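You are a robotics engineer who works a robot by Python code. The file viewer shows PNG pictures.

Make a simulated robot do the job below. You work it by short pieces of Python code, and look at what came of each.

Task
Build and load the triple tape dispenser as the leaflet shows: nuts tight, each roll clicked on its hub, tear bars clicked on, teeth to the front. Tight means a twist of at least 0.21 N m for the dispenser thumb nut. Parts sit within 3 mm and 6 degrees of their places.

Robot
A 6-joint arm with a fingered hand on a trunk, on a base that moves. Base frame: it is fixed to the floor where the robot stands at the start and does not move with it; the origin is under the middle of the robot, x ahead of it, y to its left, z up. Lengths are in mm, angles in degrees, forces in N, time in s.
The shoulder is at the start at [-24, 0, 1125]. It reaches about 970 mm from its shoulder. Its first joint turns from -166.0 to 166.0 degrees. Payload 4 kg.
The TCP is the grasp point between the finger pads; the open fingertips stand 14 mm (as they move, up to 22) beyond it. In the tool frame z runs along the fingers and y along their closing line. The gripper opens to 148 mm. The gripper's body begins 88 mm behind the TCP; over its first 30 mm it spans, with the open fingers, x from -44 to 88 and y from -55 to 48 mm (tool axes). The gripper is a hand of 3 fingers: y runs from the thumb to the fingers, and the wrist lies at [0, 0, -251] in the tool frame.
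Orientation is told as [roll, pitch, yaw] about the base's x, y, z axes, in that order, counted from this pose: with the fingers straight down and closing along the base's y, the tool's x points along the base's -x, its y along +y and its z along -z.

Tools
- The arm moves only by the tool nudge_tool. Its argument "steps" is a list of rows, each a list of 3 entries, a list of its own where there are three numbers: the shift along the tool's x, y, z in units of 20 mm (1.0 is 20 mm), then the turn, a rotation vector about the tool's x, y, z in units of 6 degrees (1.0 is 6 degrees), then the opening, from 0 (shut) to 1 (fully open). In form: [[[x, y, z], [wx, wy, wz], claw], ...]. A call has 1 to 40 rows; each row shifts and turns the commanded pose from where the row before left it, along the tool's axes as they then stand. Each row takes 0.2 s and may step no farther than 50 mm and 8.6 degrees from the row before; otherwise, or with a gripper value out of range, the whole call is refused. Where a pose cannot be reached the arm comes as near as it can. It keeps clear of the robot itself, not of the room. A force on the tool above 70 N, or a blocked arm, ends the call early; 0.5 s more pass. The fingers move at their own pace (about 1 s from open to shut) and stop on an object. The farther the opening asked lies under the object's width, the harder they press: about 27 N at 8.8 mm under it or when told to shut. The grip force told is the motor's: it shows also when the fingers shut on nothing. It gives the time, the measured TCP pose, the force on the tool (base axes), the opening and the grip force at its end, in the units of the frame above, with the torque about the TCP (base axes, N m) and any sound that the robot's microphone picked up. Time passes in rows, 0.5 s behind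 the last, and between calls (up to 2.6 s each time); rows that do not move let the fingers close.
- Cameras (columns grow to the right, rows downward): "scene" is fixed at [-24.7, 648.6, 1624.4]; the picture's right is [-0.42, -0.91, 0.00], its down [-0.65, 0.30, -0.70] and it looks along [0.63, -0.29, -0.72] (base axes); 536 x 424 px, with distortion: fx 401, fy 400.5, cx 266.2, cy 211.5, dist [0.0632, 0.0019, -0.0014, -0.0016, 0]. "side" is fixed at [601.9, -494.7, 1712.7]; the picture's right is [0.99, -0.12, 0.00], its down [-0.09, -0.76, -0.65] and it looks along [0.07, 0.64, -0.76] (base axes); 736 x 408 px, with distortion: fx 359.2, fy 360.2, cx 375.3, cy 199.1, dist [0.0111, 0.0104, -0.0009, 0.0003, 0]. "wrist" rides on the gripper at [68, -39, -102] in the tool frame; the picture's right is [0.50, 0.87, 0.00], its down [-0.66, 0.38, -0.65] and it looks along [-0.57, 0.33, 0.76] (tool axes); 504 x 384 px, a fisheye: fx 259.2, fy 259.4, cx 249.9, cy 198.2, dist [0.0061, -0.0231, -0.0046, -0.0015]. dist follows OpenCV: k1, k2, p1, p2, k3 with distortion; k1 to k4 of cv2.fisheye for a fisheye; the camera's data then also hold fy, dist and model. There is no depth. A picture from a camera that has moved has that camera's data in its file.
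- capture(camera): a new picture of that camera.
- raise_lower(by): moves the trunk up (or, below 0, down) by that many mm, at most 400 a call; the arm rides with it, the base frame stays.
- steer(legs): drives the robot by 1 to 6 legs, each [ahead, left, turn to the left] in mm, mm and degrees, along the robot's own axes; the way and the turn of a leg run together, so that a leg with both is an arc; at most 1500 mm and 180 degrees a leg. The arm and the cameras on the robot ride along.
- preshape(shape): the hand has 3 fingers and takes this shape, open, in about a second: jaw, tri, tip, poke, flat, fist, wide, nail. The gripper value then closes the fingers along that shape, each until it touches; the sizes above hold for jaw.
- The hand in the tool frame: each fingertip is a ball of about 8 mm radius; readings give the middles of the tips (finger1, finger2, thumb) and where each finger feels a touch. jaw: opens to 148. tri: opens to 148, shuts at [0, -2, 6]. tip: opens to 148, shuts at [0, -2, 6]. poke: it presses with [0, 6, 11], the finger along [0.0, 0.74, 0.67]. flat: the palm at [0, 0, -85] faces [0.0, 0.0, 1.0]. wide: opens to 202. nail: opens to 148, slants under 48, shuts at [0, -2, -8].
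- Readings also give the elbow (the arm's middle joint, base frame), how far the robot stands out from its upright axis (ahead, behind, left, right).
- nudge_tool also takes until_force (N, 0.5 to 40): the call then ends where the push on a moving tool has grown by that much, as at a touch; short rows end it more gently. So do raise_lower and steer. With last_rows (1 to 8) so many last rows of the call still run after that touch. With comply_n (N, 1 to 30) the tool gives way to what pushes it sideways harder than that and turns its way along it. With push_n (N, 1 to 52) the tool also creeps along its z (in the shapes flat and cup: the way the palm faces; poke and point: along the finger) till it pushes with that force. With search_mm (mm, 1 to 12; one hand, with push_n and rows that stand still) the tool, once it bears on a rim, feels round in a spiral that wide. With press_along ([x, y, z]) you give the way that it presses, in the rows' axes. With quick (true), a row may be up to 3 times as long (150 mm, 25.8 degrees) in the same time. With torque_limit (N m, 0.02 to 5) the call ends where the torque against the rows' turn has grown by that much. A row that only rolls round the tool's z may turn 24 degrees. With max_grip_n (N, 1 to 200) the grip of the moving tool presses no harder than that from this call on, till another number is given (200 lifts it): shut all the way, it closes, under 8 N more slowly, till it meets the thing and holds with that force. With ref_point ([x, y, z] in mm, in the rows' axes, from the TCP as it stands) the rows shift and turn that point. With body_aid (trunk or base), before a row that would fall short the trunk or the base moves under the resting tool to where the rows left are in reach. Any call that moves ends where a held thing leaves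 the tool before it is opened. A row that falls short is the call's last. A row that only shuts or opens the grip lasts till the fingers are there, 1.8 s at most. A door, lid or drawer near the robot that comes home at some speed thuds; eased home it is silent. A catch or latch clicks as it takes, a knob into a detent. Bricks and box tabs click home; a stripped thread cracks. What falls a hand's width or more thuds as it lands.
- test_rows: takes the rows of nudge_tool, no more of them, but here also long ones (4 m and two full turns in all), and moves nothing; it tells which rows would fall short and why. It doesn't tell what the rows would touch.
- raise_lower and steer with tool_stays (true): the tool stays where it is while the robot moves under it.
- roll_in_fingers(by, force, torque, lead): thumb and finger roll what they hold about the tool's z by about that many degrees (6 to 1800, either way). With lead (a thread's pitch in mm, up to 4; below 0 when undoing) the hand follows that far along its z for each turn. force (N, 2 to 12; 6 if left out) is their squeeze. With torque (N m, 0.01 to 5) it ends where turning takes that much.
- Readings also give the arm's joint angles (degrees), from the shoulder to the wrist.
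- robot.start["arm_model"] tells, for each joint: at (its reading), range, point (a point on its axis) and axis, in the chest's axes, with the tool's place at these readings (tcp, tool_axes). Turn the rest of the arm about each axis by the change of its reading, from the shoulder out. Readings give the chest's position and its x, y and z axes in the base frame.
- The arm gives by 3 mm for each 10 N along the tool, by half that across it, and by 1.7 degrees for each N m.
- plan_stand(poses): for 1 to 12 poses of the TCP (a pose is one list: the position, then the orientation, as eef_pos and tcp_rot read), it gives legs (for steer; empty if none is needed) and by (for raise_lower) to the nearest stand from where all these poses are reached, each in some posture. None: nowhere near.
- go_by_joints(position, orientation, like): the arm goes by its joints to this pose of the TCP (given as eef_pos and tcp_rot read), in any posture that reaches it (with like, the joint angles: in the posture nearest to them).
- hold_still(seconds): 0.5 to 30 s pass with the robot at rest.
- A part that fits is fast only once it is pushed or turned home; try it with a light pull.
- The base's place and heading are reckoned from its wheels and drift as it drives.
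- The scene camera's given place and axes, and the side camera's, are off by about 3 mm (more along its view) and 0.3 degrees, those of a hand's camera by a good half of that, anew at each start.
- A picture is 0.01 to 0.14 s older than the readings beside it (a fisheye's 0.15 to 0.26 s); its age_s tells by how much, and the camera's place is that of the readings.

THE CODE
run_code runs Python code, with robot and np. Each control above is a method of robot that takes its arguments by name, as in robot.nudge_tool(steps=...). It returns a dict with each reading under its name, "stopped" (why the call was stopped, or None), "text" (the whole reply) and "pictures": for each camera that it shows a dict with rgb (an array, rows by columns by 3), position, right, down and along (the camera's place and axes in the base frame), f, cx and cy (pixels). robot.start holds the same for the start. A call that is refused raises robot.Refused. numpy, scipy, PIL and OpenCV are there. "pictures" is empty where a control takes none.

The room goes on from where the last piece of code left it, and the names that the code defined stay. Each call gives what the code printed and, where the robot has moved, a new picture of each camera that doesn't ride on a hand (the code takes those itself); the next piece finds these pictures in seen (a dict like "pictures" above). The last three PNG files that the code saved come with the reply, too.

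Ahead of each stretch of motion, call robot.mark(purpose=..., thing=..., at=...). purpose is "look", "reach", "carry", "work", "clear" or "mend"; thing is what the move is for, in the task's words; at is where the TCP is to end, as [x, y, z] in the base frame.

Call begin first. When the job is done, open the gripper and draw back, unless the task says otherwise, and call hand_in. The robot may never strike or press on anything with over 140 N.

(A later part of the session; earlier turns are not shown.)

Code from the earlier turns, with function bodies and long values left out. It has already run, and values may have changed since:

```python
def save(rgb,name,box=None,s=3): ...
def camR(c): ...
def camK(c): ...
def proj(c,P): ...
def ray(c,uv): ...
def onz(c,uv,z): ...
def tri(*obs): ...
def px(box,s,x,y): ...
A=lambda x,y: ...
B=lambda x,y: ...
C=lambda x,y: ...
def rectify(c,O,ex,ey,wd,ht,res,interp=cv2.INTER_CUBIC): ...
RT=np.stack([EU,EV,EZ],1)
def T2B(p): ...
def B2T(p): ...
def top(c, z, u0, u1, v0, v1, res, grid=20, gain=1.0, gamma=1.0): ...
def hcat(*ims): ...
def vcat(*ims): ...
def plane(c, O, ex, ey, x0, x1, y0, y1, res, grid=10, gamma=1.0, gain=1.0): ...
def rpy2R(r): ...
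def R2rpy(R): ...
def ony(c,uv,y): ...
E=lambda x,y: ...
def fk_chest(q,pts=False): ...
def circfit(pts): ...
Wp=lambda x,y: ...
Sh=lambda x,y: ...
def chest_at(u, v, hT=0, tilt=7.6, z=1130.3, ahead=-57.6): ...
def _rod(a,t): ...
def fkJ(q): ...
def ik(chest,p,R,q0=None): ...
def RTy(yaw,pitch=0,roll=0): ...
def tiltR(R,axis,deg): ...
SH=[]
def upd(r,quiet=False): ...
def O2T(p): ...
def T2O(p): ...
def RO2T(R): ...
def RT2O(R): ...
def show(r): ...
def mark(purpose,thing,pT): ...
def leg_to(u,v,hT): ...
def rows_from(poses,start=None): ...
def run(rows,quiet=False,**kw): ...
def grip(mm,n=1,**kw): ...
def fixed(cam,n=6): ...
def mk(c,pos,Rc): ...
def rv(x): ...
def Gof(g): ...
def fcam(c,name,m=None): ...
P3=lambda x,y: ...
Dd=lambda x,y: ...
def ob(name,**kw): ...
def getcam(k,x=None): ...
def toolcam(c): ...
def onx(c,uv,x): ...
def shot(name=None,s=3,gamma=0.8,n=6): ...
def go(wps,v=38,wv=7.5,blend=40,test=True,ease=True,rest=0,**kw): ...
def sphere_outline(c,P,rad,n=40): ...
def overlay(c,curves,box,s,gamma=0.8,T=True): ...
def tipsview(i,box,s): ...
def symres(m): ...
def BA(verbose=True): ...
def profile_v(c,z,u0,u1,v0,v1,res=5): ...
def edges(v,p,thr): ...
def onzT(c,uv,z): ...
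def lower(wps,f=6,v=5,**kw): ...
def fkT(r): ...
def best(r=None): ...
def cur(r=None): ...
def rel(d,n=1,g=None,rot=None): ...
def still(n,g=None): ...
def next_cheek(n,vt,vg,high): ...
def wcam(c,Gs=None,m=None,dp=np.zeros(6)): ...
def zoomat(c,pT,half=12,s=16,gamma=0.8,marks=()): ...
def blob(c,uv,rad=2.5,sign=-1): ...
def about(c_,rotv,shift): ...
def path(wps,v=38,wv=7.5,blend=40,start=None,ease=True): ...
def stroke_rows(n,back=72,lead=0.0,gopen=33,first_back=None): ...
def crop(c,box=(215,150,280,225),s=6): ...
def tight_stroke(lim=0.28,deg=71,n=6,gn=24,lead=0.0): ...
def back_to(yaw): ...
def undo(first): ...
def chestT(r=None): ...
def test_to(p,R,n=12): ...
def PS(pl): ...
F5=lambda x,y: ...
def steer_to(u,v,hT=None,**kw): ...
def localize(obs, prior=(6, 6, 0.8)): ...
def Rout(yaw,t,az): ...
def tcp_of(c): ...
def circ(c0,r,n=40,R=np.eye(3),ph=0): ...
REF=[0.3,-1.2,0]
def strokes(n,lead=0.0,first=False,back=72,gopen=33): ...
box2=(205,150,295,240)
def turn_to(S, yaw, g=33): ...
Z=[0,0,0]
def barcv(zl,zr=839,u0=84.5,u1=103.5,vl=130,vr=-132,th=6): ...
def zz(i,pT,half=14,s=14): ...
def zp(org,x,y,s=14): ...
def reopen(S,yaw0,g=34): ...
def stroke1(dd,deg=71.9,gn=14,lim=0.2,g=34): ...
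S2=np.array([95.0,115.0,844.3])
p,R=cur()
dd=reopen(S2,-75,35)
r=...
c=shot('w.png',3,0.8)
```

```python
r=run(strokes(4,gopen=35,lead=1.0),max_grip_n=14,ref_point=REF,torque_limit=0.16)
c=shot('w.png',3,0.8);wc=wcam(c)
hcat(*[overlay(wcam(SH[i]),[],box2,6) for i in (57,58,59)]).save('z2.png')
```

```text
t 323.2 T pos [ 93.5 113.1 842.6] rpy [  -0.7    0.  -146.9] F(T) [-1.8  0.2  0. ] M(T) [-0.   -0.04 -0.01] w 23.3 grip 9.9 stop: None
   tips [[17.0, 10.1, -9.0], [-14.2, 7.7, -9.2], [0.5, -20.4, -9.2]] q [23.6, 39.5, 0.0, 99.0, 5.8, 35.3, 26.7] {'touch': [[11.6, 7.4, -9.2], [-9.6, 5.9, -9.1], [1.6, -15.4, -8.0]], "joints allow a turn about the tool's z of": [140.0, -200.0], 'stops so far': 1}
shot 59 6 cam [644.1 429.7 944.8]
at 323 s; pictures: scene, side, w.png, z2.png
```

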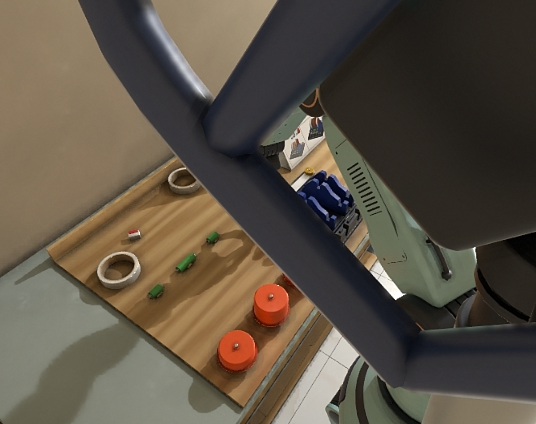

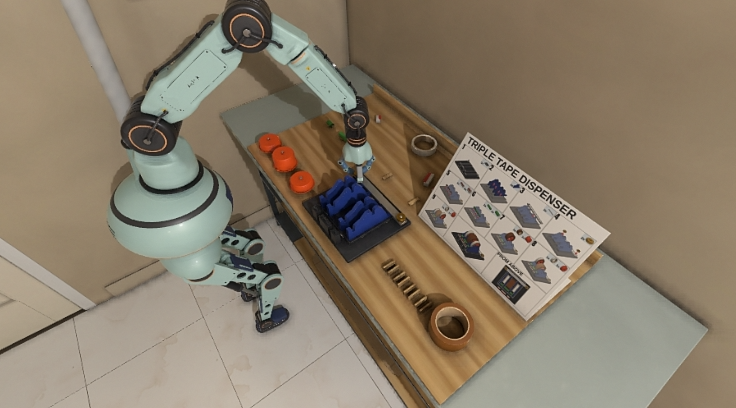

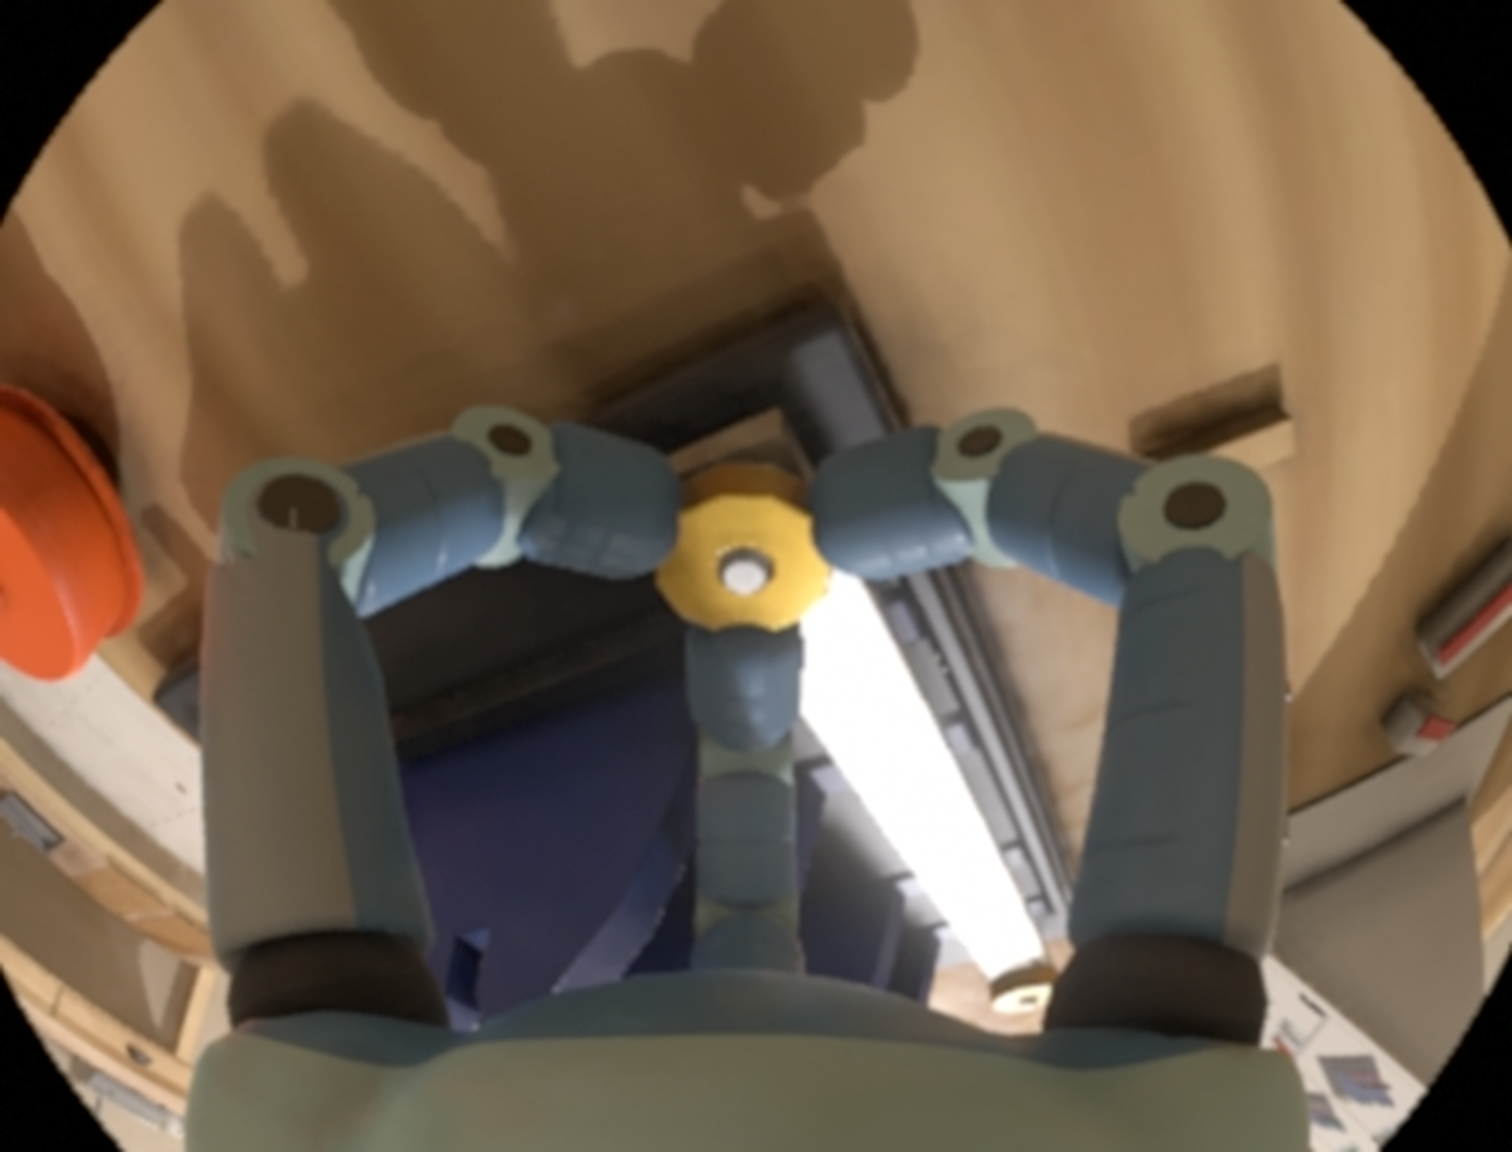

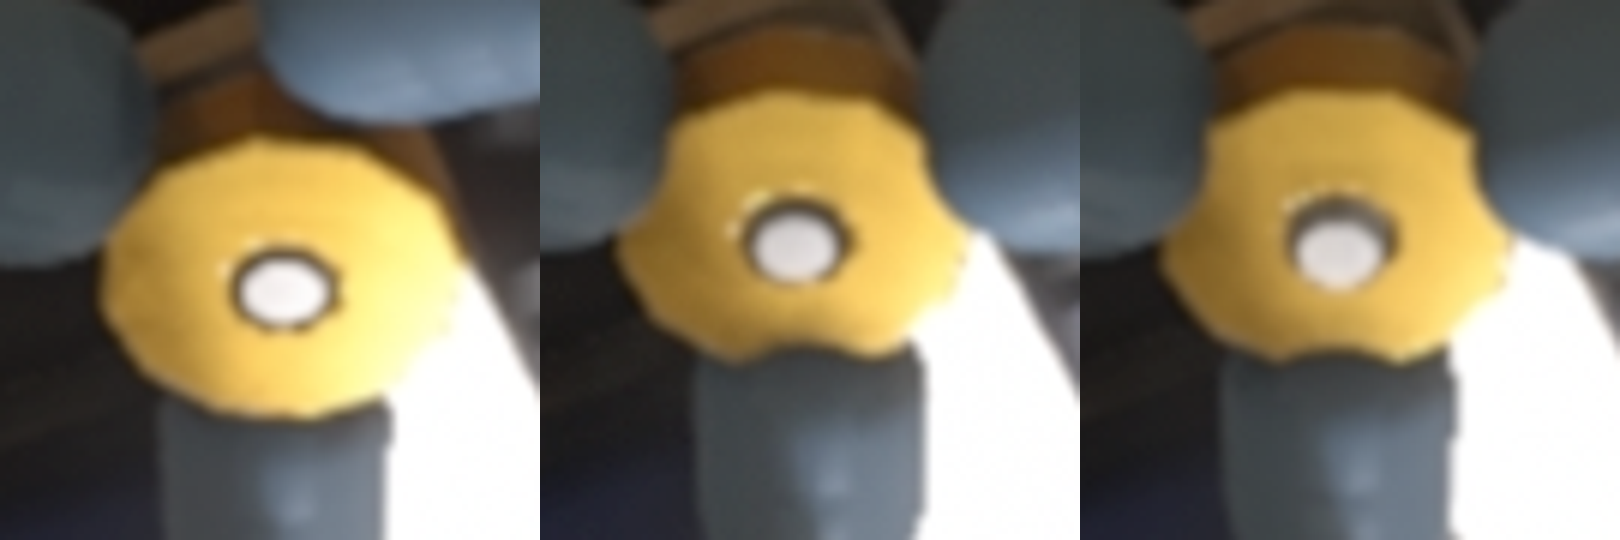

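```python
r=run(strokes(4,gopen=35,lead=0.3),max_grip_n=14,ref_point=REF,torque_limit=0.16)
c=shot('w.png',3,0.8);wc=wcam(c)
hcat(*[overlay(wcam(SH[i]),[],box2,6) for i in (40,59,60)]).save('z2.png')
```

```text
t 337.7 T pos [ 94.8 113.8 842.2] rpy [  -0.6    0.  -147.1] F(T) [1.5 1.1 0.7] M(T) [-0.04  0.    0.06] w 23.4 grip 14.1 stop: None
   tips [[16.3, 9.0, -9.1], [-15.3, 9.7, -9.0], [0.5, -20.4, -9.2]] q [23.5, 39.5, 0.0, 99.0, 5.8, 35.2, 27.0] {'touch': [[12.4, 3.4, -6.9], [-11.9, 4.5, -4.4], [-1.0, -14.9, -8.1]], "joints allow a turn about the tool's z of": [140.0, -200.0], 'stops so far': 1}
shot 60 6 cam [644.1 430.9 944. ]
at 338 s; pictures: scene, side, w.png, z2.png
```

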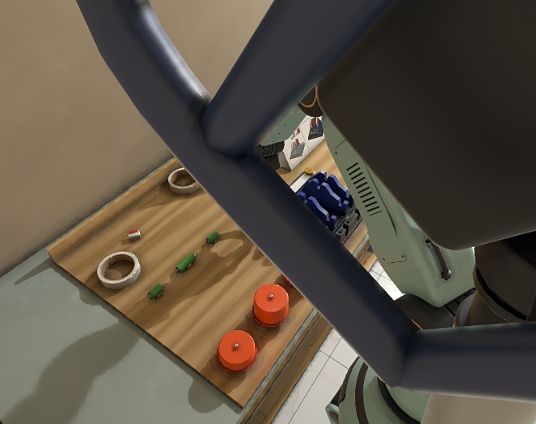

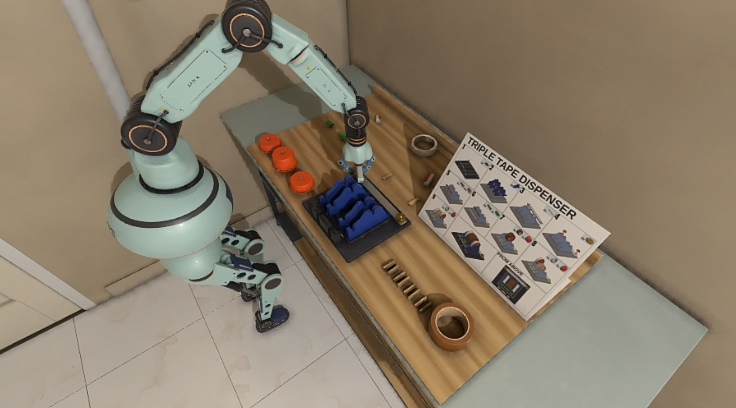

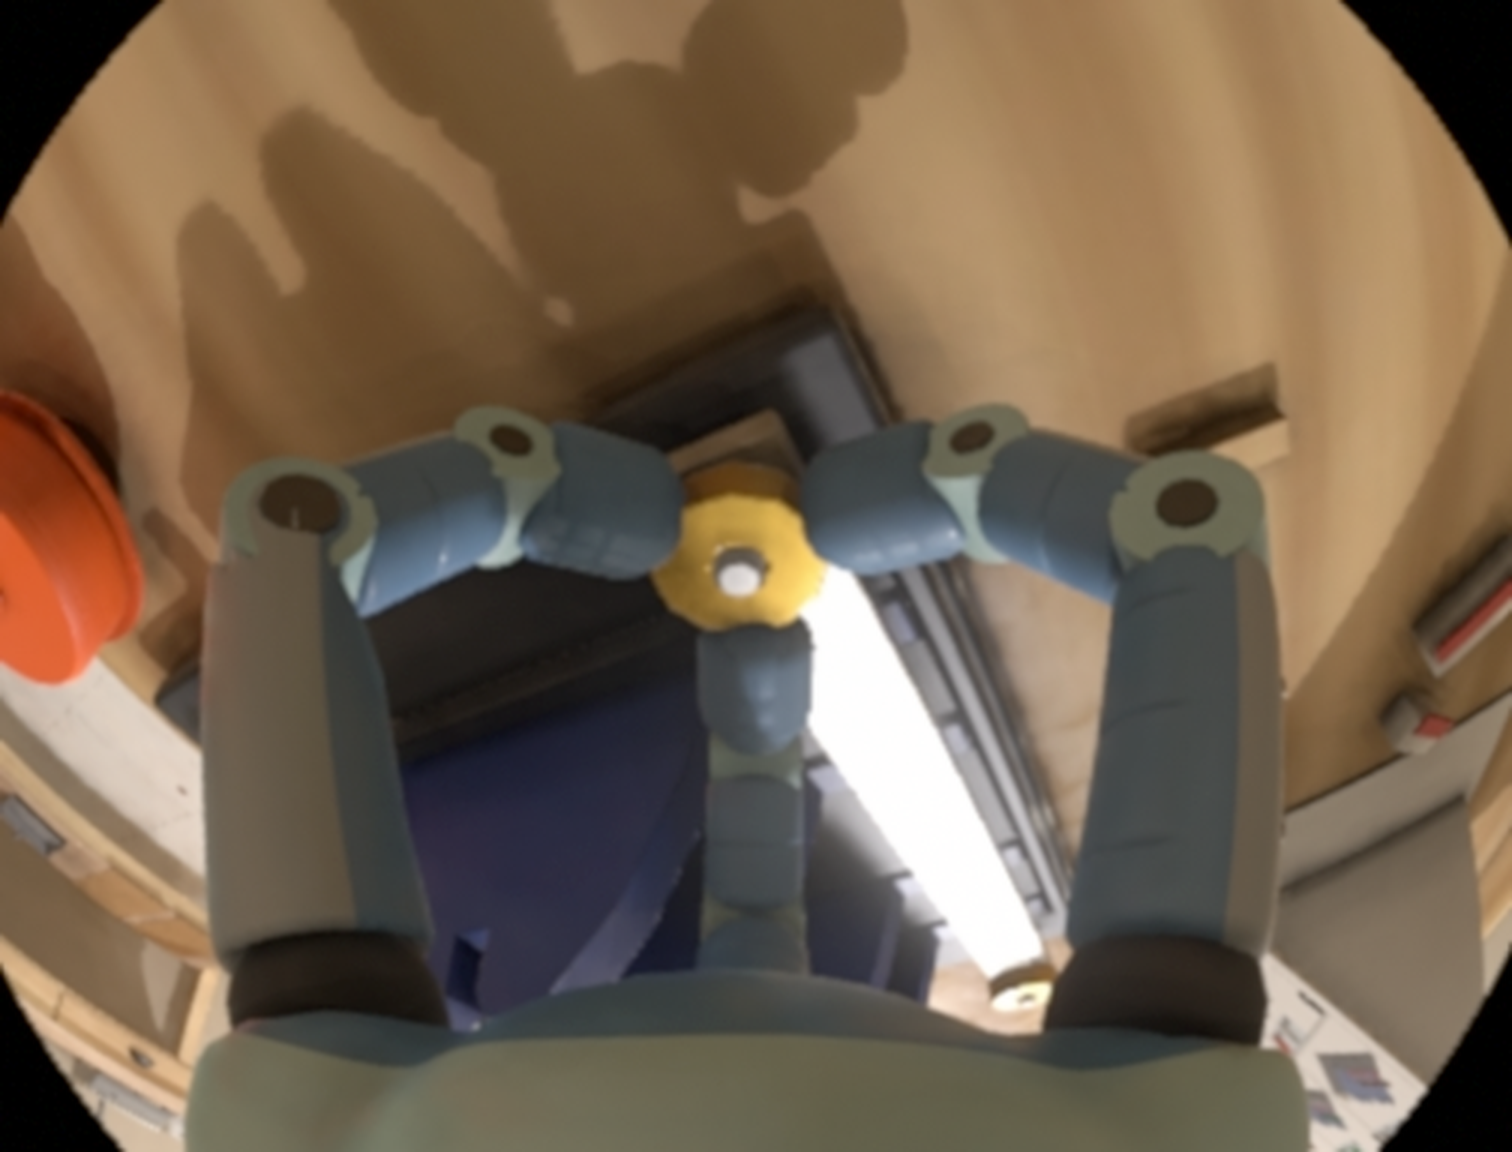

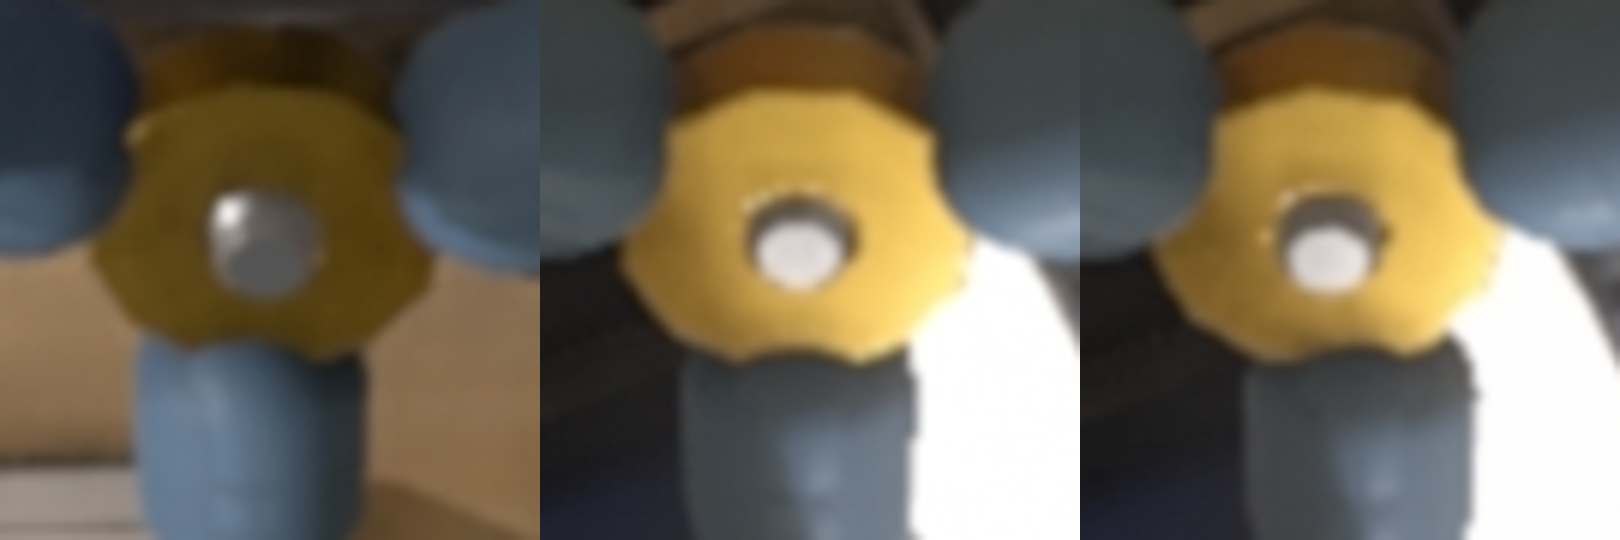

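```python
S2=np.array([95.0,114.8,841.7])
for k in range(3):
    dd=reopen(S2,-75,35);r=stroke1(dd,g=35,gn=20,lim=0.27)
    if r['stopped'] or (RT.T@np.array(r['torque']))[2]>0.12: break
c=shot('w.png',3,0.8);wc=wcam(c)
hcat(*[overlay(wcam(SH[i]),[],box2,6) for i in (40,60,61)]).save('z2.png')
```

```text
open: off [ 1.   0.9 -2. ] rpy [ -0.3   0.5 -74.8] touch None
t 342.2 T pos [ 95.9 114.4 840.5] rpy [  -0.8    0.  -145.8] F(T) [ 1.3 -1.7  0. ] M(T) [0.04 0.01 0.39] w 22.2 grip 19.3 stop: stopped in row 7: the torque grew by the amount asked; the commanded pose is now the measured one
   tips [[15.0, 6.9, -10.3], [-9.9, 12.6, -10.1], [0.1, -20.2, -9.2]] q [23.4, 39.9, 0.0, 98.5, 6.0, 35.5, 25.7] {'mean force': [-0.66, 2.67, -0.03], 'touch': [[11.3, 4.3, -10.2], [-7.3, 8.3, -9.5], [1.2, -16.1, -9.3]], "joints allow a turn about the tool's z of": [140.0, -200.0], 'stops so far': 1, 'stopped in row 7': 'the torque grew by the amount asked; the commanded pose is now the measured one'}
shot 61 6 cam [643.7 431.1 942.8]
at 342 s; pictures: scene, side, w.png, z2.png
```

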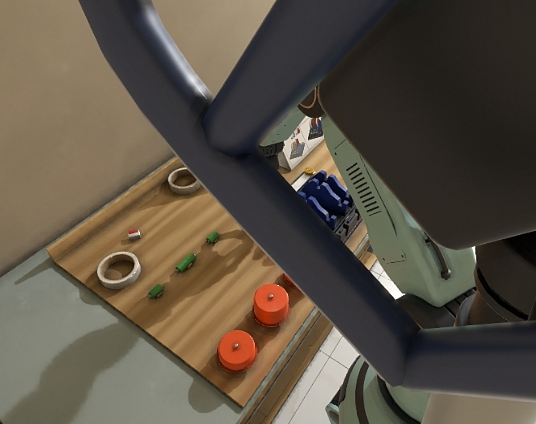

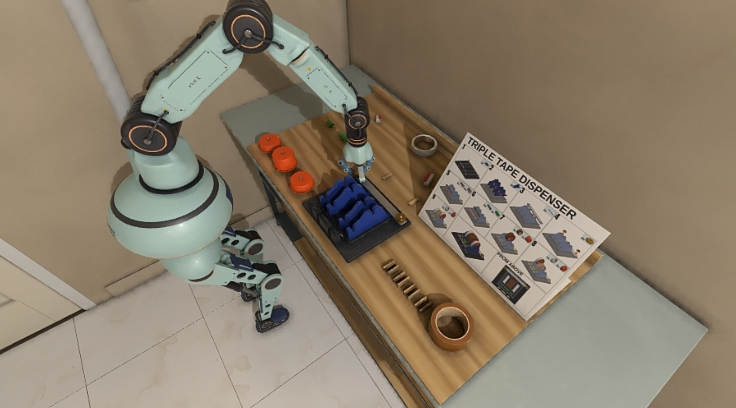

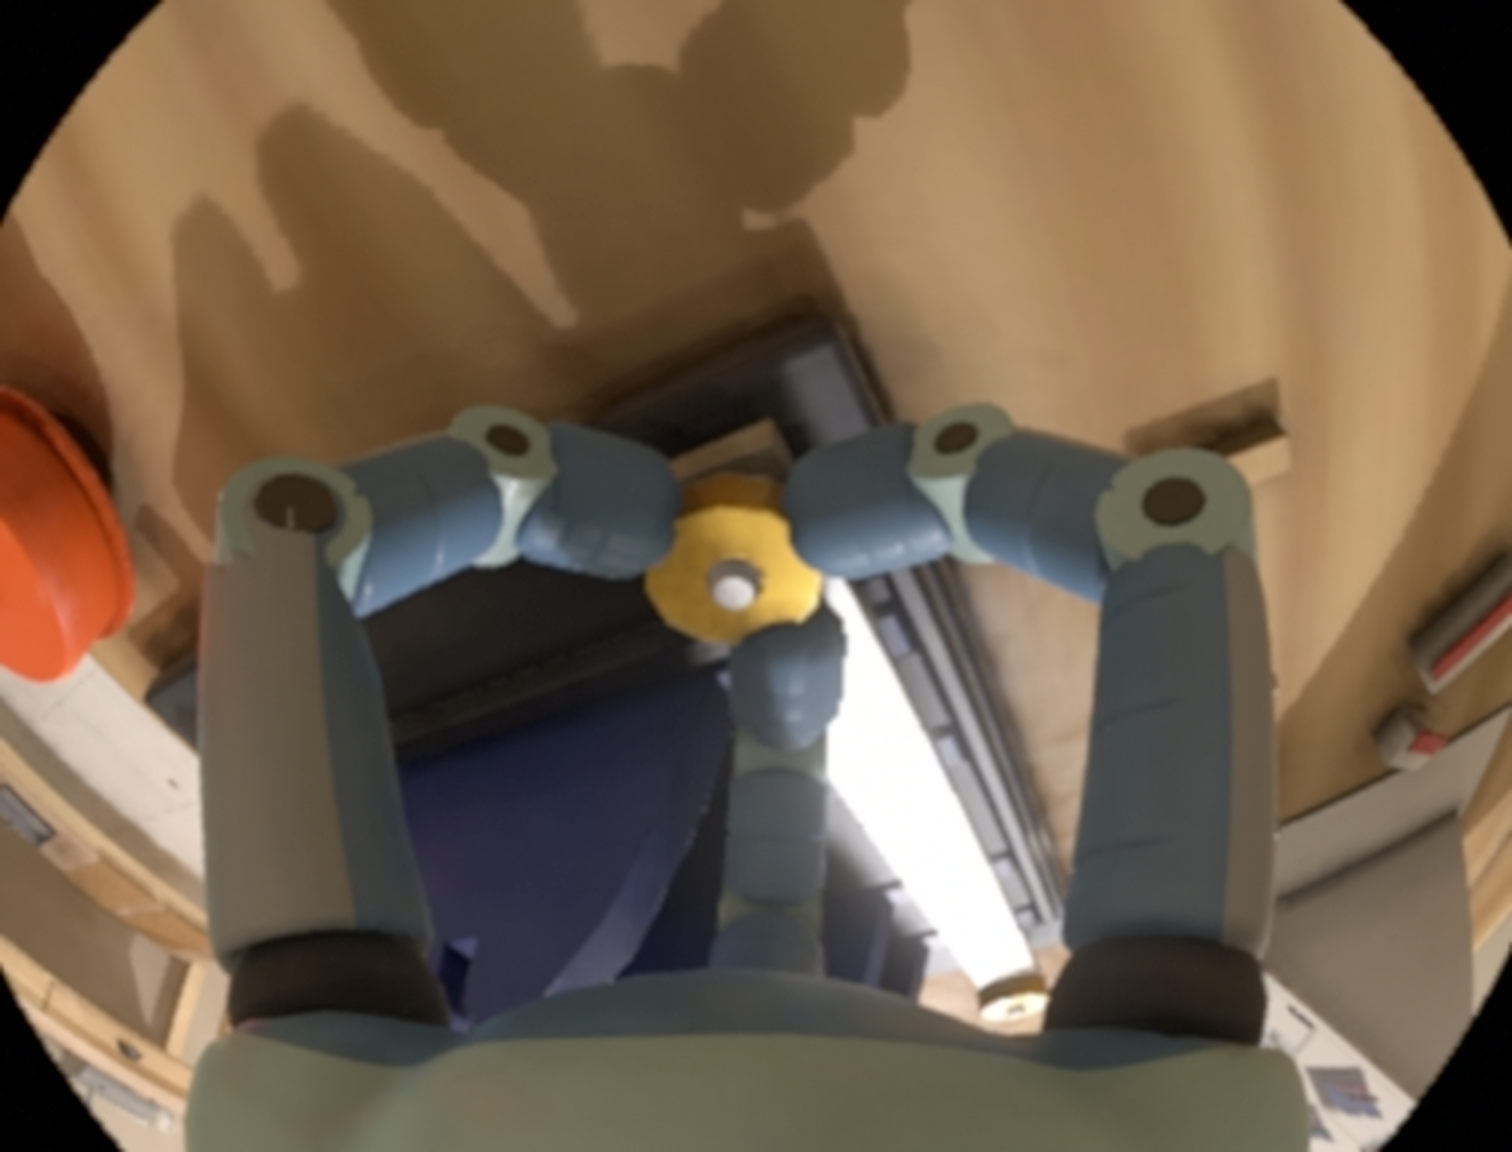

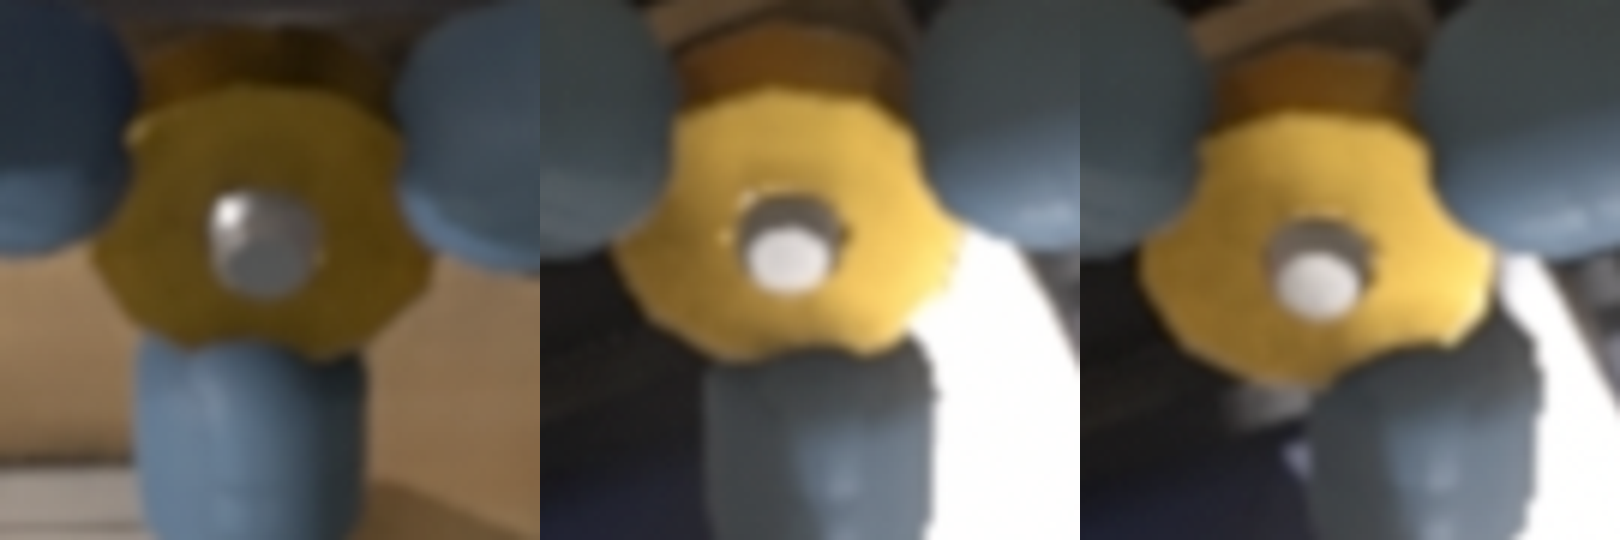

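```python
p,R=cur()
mark('clear','thumb nut 2',[p[0],p[1],895])
run(still(1,g=36),quiet=True)
mark('reach','thumb nut 1',[95,-115,842])
r=go([([95.5,114.5,868],RTy(-140),None),([100,95,900],RTy(-130),None),([100,-95,900],RTy(-45),None),([95.5,-115,885],RTy(-33),None),([95.5,-115,864],RTy(-33),None)],v=30,wv=8,blend=15,rest=3)
c=shot('w.png',3,0.8);wc=wcam(c)
```

```text
t 347.5 T pos [  95.1 -114.2  863.8] rpy [  0.    0.1 -32.8] F(T) [0.5 0.2 0.4] M(T) [ 0.02 -0.02 -0.01] w 36.5 grip 0.1 stop: None
   tips [[23.3, 12.6, -8.0], [-23.5, 13.3, -7.8], [-0.3, -26.2, -7.1]] q [41.8, 55.4, 0.0, 62.4, 6.1, 56.8, -104.1] {'mean force': [-0.02, -0.04, -0.17], "joints allow a turn about the tool's z of": [270.0, -60.0], 'stops so far': 1}
shot 62 6 cam [690.8 119.4 965.4]
at 348 s; pictures: scene, side, w.png
```

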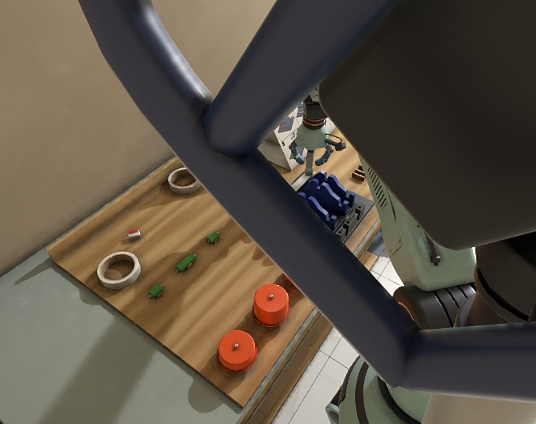

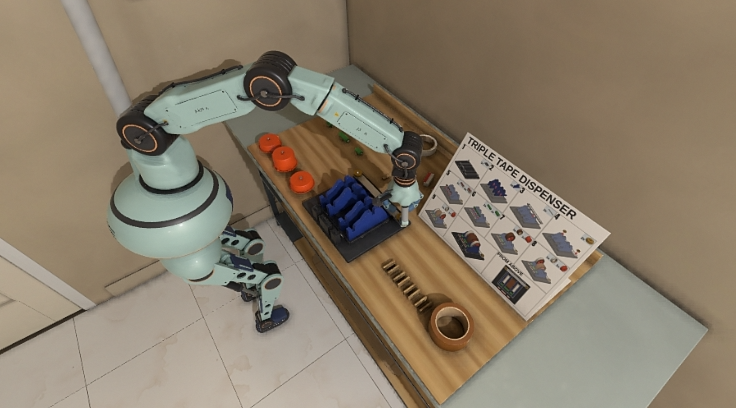

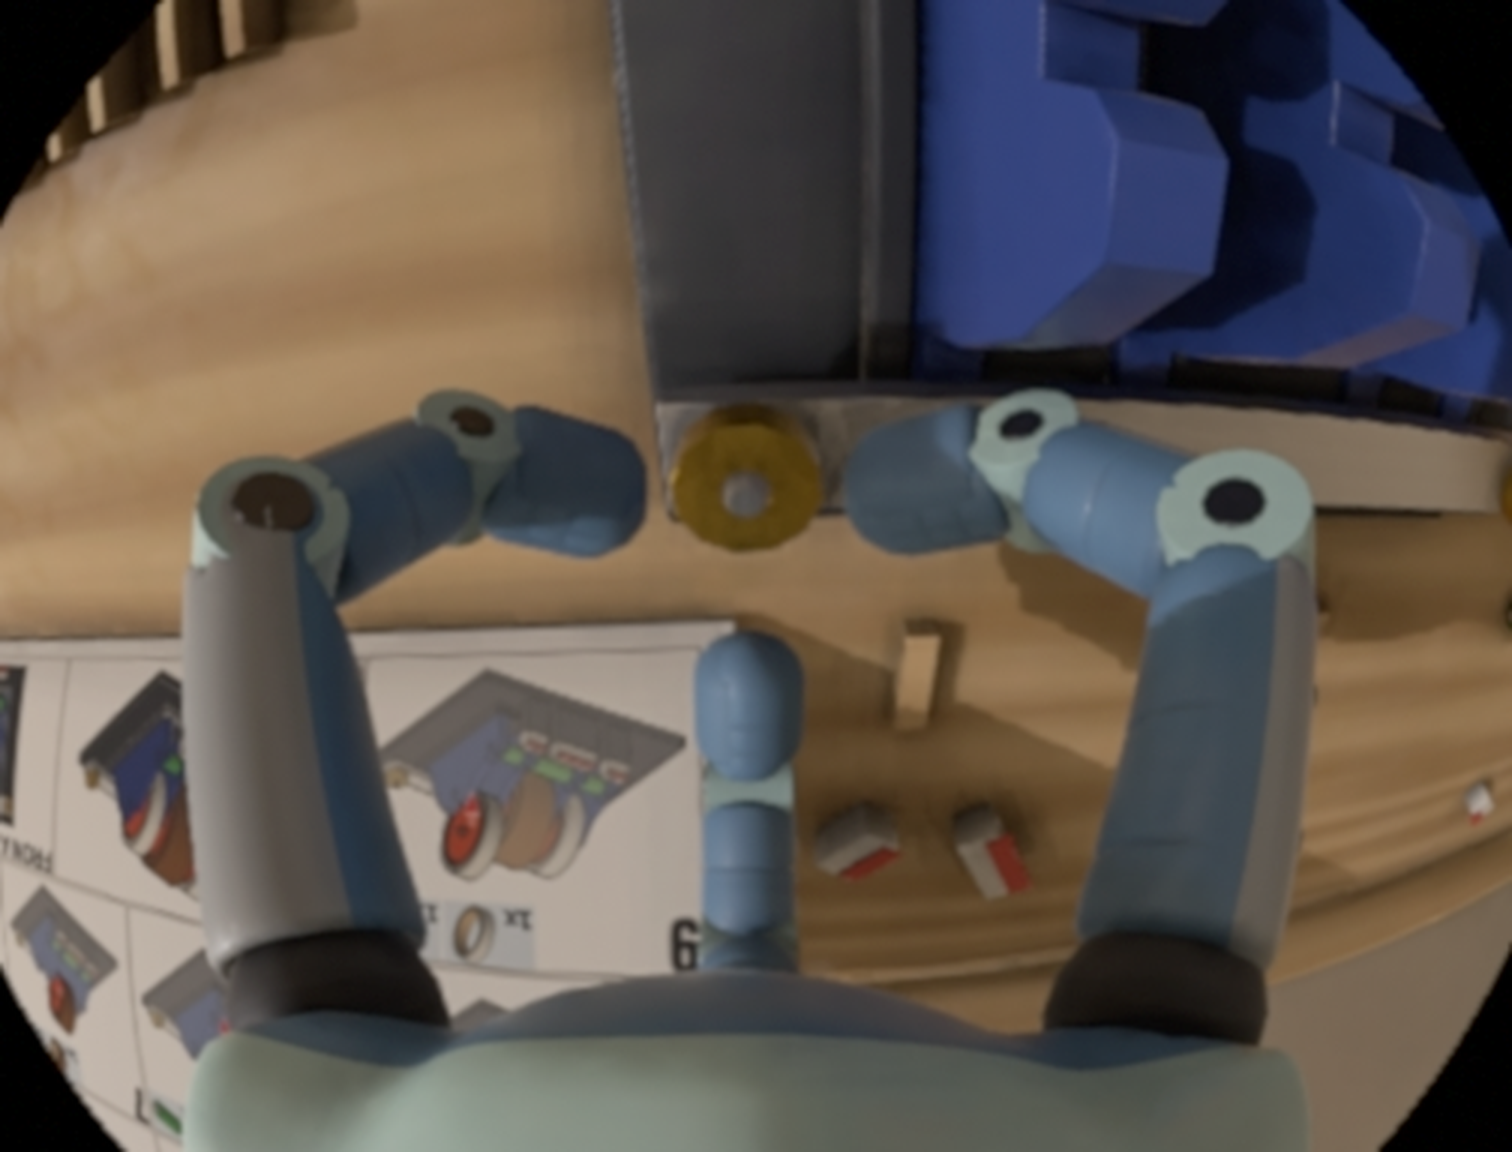

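```python
s1=onzT(wc,P3(746,494),852.3);print(s1)
S1=np.array([s1[0],s1[1],841.2]);Rv=RTy(-33);tg=S1-Rv@np.array(REF)
r=go([(tg+[0,0,8],Rv,None),(tg,Rv,None)],v=8,blend=4,rest=2)
mark('work','tighten thumb nut 1',tg)
p,R=cur();dd=S1-(p+R@np.array(REF));print(dd)
if np.abs(dd).max()>1.2: run(rel(dd,1)+still(1),quiet=True)
r=tight_stroke(lim=0.28,deg=71,n=8,gn=20)
c=shot('w.png',3,0.8);wc=wcam(c)
```

```text
[  92.64 -114.51  852.3 ]
t 349.0 T pos [  94.7 -113.7  842.3] rpy [ -0.1  -0.1 -33.2] F(T) [1.4 0.5 1.3] M(T) [ 0.02  0.01 -0.05] w 36.1 grip 0.0 stop: None
   tips [[21.9, 13.0, -7.6], [-23.5, 13.3, -7.8], [-0.3, -26.2, -7.1]] q [41.6, 56.9, 0.0, 63.2, 6.2, 54.2, -103.8] {'mean force': [1.08, 0.3, 0.7], 'touch': [[47.7, 18.6, -13.7], None, None], "joints allow a turn about the tool's z of": [270.0, -60.0], 'stops so far': 1}
[-1.15  0.01 -1.1 ]
t 352.6 T pos [  93.8 -112.5  841.8] rpy [ -0.2  -0.1 -80.9] F(T) [-0.5  3.3  0.3] M(T) [0.03 0.1  0.28] w 22.4 grip 20.0 stop: stopped in row 6: the torque grew by the amount asked; the commanded pose is now the measured one
   tips [[17.4, 4.3, -8.9], [-15.4, 12.2, -9.4], [0.7, -19.5, -10.4]] q [41.5, 57.0, 0.0, 63.1, 5.8, 54.4, -55.7] {'touch': [[9.8, 5.8, -3.2], [-12.1, 9.3, -8.7], [-2.9, -13.3, -6.5]], "joints allow a turn about the tool's z of": [220.0, -110.0], 'stops so far': 1, 'stopped in row 6': 'the torque grew by the amount asked; the commanded pose is now the measured one'}
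shot 63 6 cam [686.2 184.8 943.6]
at 353 s; pictures: scene, side, w.png
```

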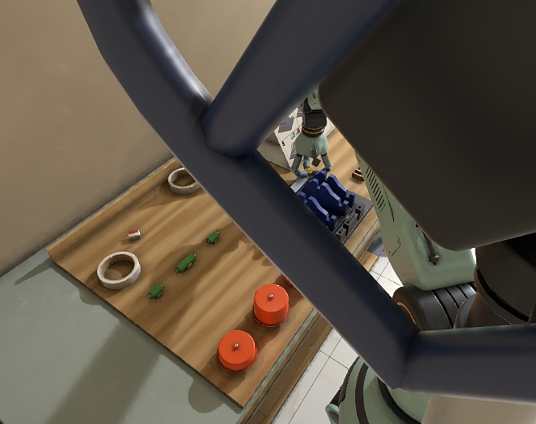

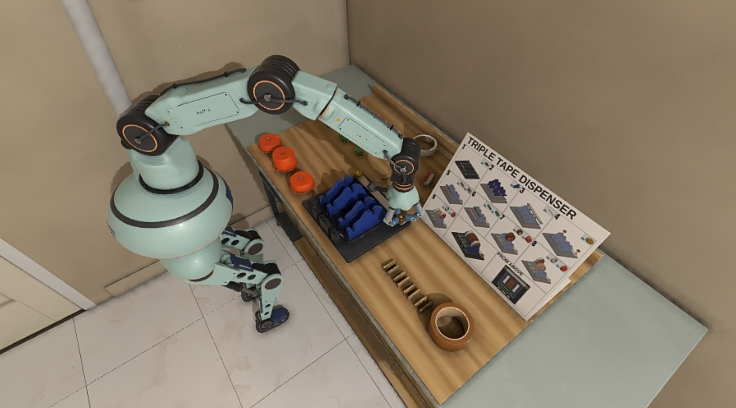

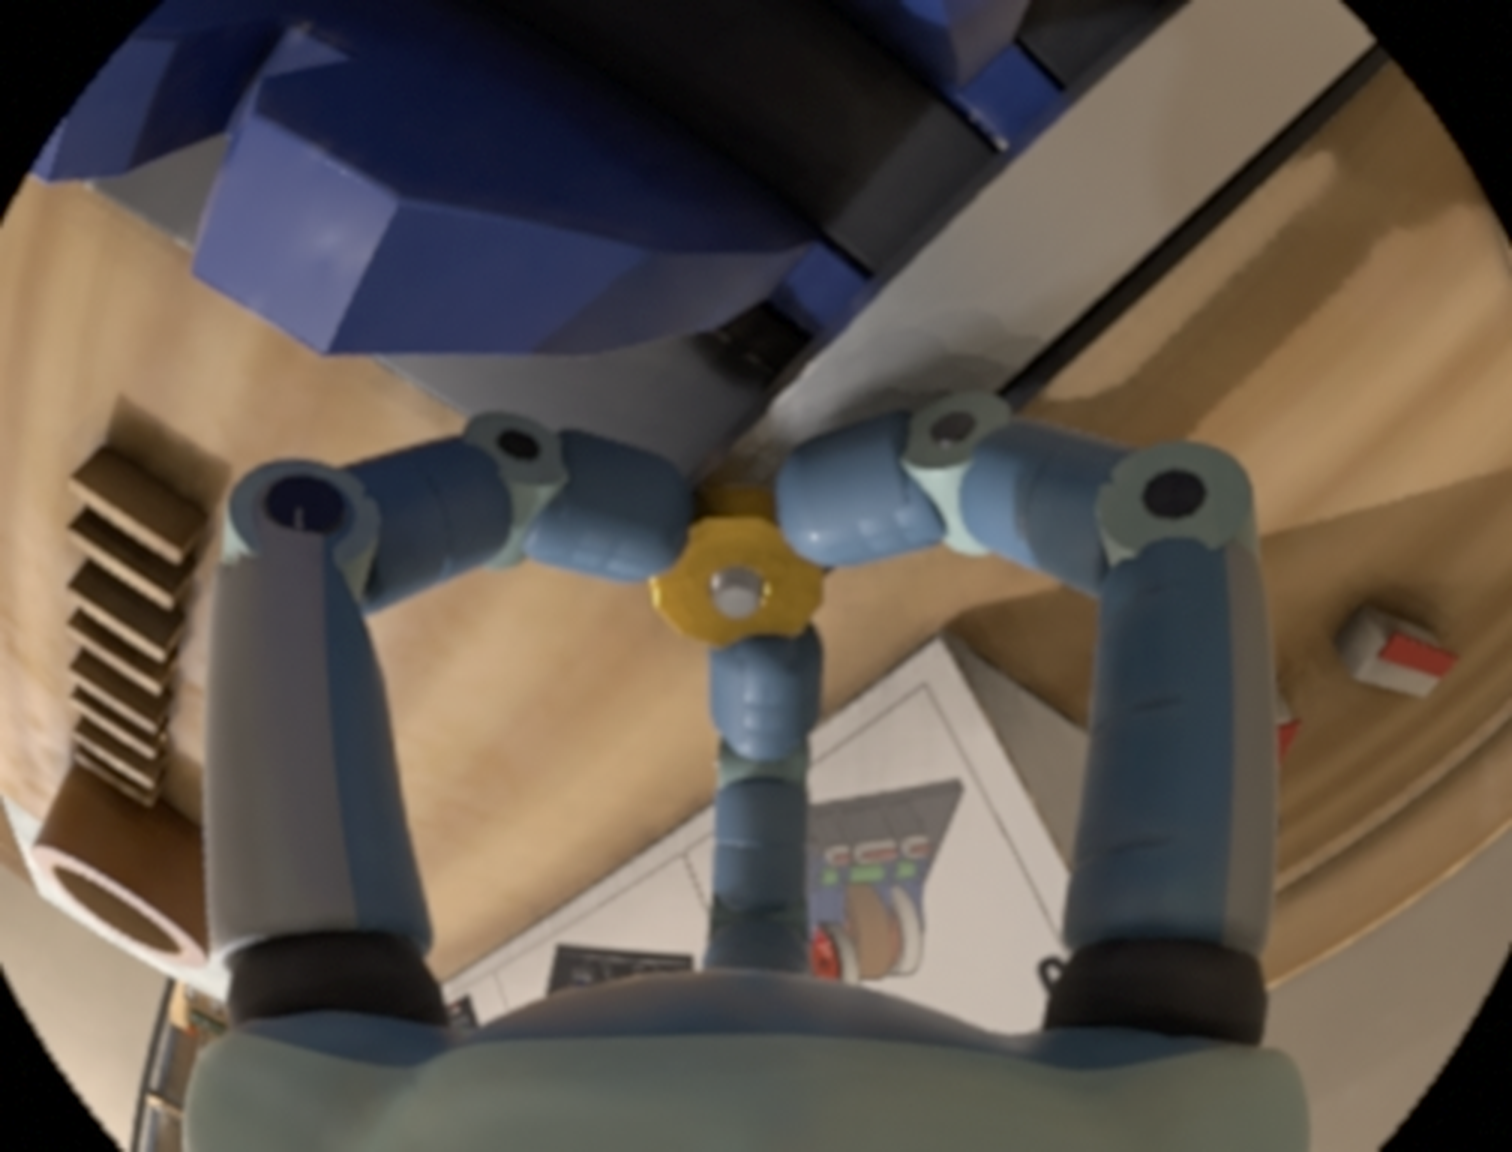

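```python
r=run([[Z,[0,0,3/6],0.0]]*3+still(2),ref_point=REF,torque_limit=0.07)
```

```text
t 354.0 T pos [  96.5 -113.4  841.2] rpy [ -0.2   0.1 -90.1] F(T) [ 7.2 -1.8 -0.6] M(T) [0.12 0.14 0.27] w 21.9 grip 20.4 stop: None
   tips [[8.5, 14.9, -9.3], [-14.7, 10.0, -8.7], [0.2, -19.6, -8.5]] q [41.5, 57.4, 0.0, 62.3, 6.1, 54.9, -46.7] {'mean force': [6.62, 1.96, -0.01], 'touch': [[5.9, 9.2, -4.2], [-11.0, 7.4, -6.4], [0.5, -15.7, -5.7]], "joints allow a turn about the tool's z of": [210.0, -120.0], 'stops so far': 1}
at 354 s; pictures: scene, side
```

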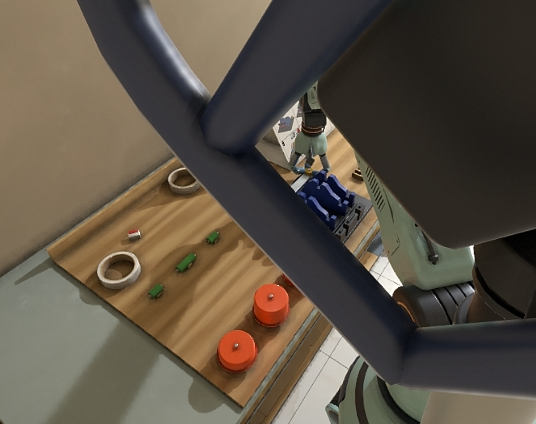

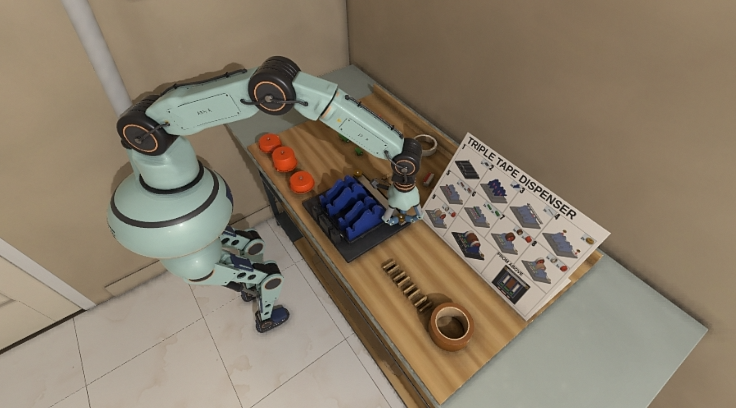

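```python
c=shot('w.png',3,0.8)
S1=np.array([93.6,-114.6,840.8])
dd=reopen(S1,-42,35)
if np.abs(dd).max()>0.9: run(rel(dd,1)+still(1),quiet=True)
r=tight_stroke(lim=0.3,deg=55,n=8,gn=22)
c=shot('w.png',3,0.8);wc=wcam(c)
hcat(*[overlay(wcam(SH[i]),[],box2,6,gamma=0.6) for i in (63,64,65)]).save('z2.png')
```

```text
shot 64 6 cam [694.3 196.5 942.3]
  open: off [ 1.4 -1.8 -1.3] rpy [  0.   -0.2 -42.2] touch None
t 360.0 T pos [  95.7 -114.6  838.9] rpy [ -0.6  -0.1 -62.5] F(T) [ 2.9 -1.9  0.1] M(T) [0.   0.07 0.29] w 22.3 grip 22.2 stop: stopped in row 4: the torque grew by the amount asked; the commanded pose is now the measured one
   tips [[16.5, 5.3, -10.0], [-12.5, 11.8, -9.1], [-0.8, -19.9, -8.7]] q [41.4, 57.8, 0.0, 61.9, 5.5, 54.9, -73.8] {'touch': [[13.0, 3.4, -8.8], [-9.6, 6.9, -8.9], [1.6, -15.2, -9.1]], "joints allow a turn about the tool's z of": [240.0, -100.0], 'stops so far': 1, 'stopped in row 4': 'the torque grew by the amount asked; the commanded pose is now the measured one'}
shot 65 6 cam [684.6 159.2 940.9]
at 360 s; pictures: scene, side, w.png, z2.png
```

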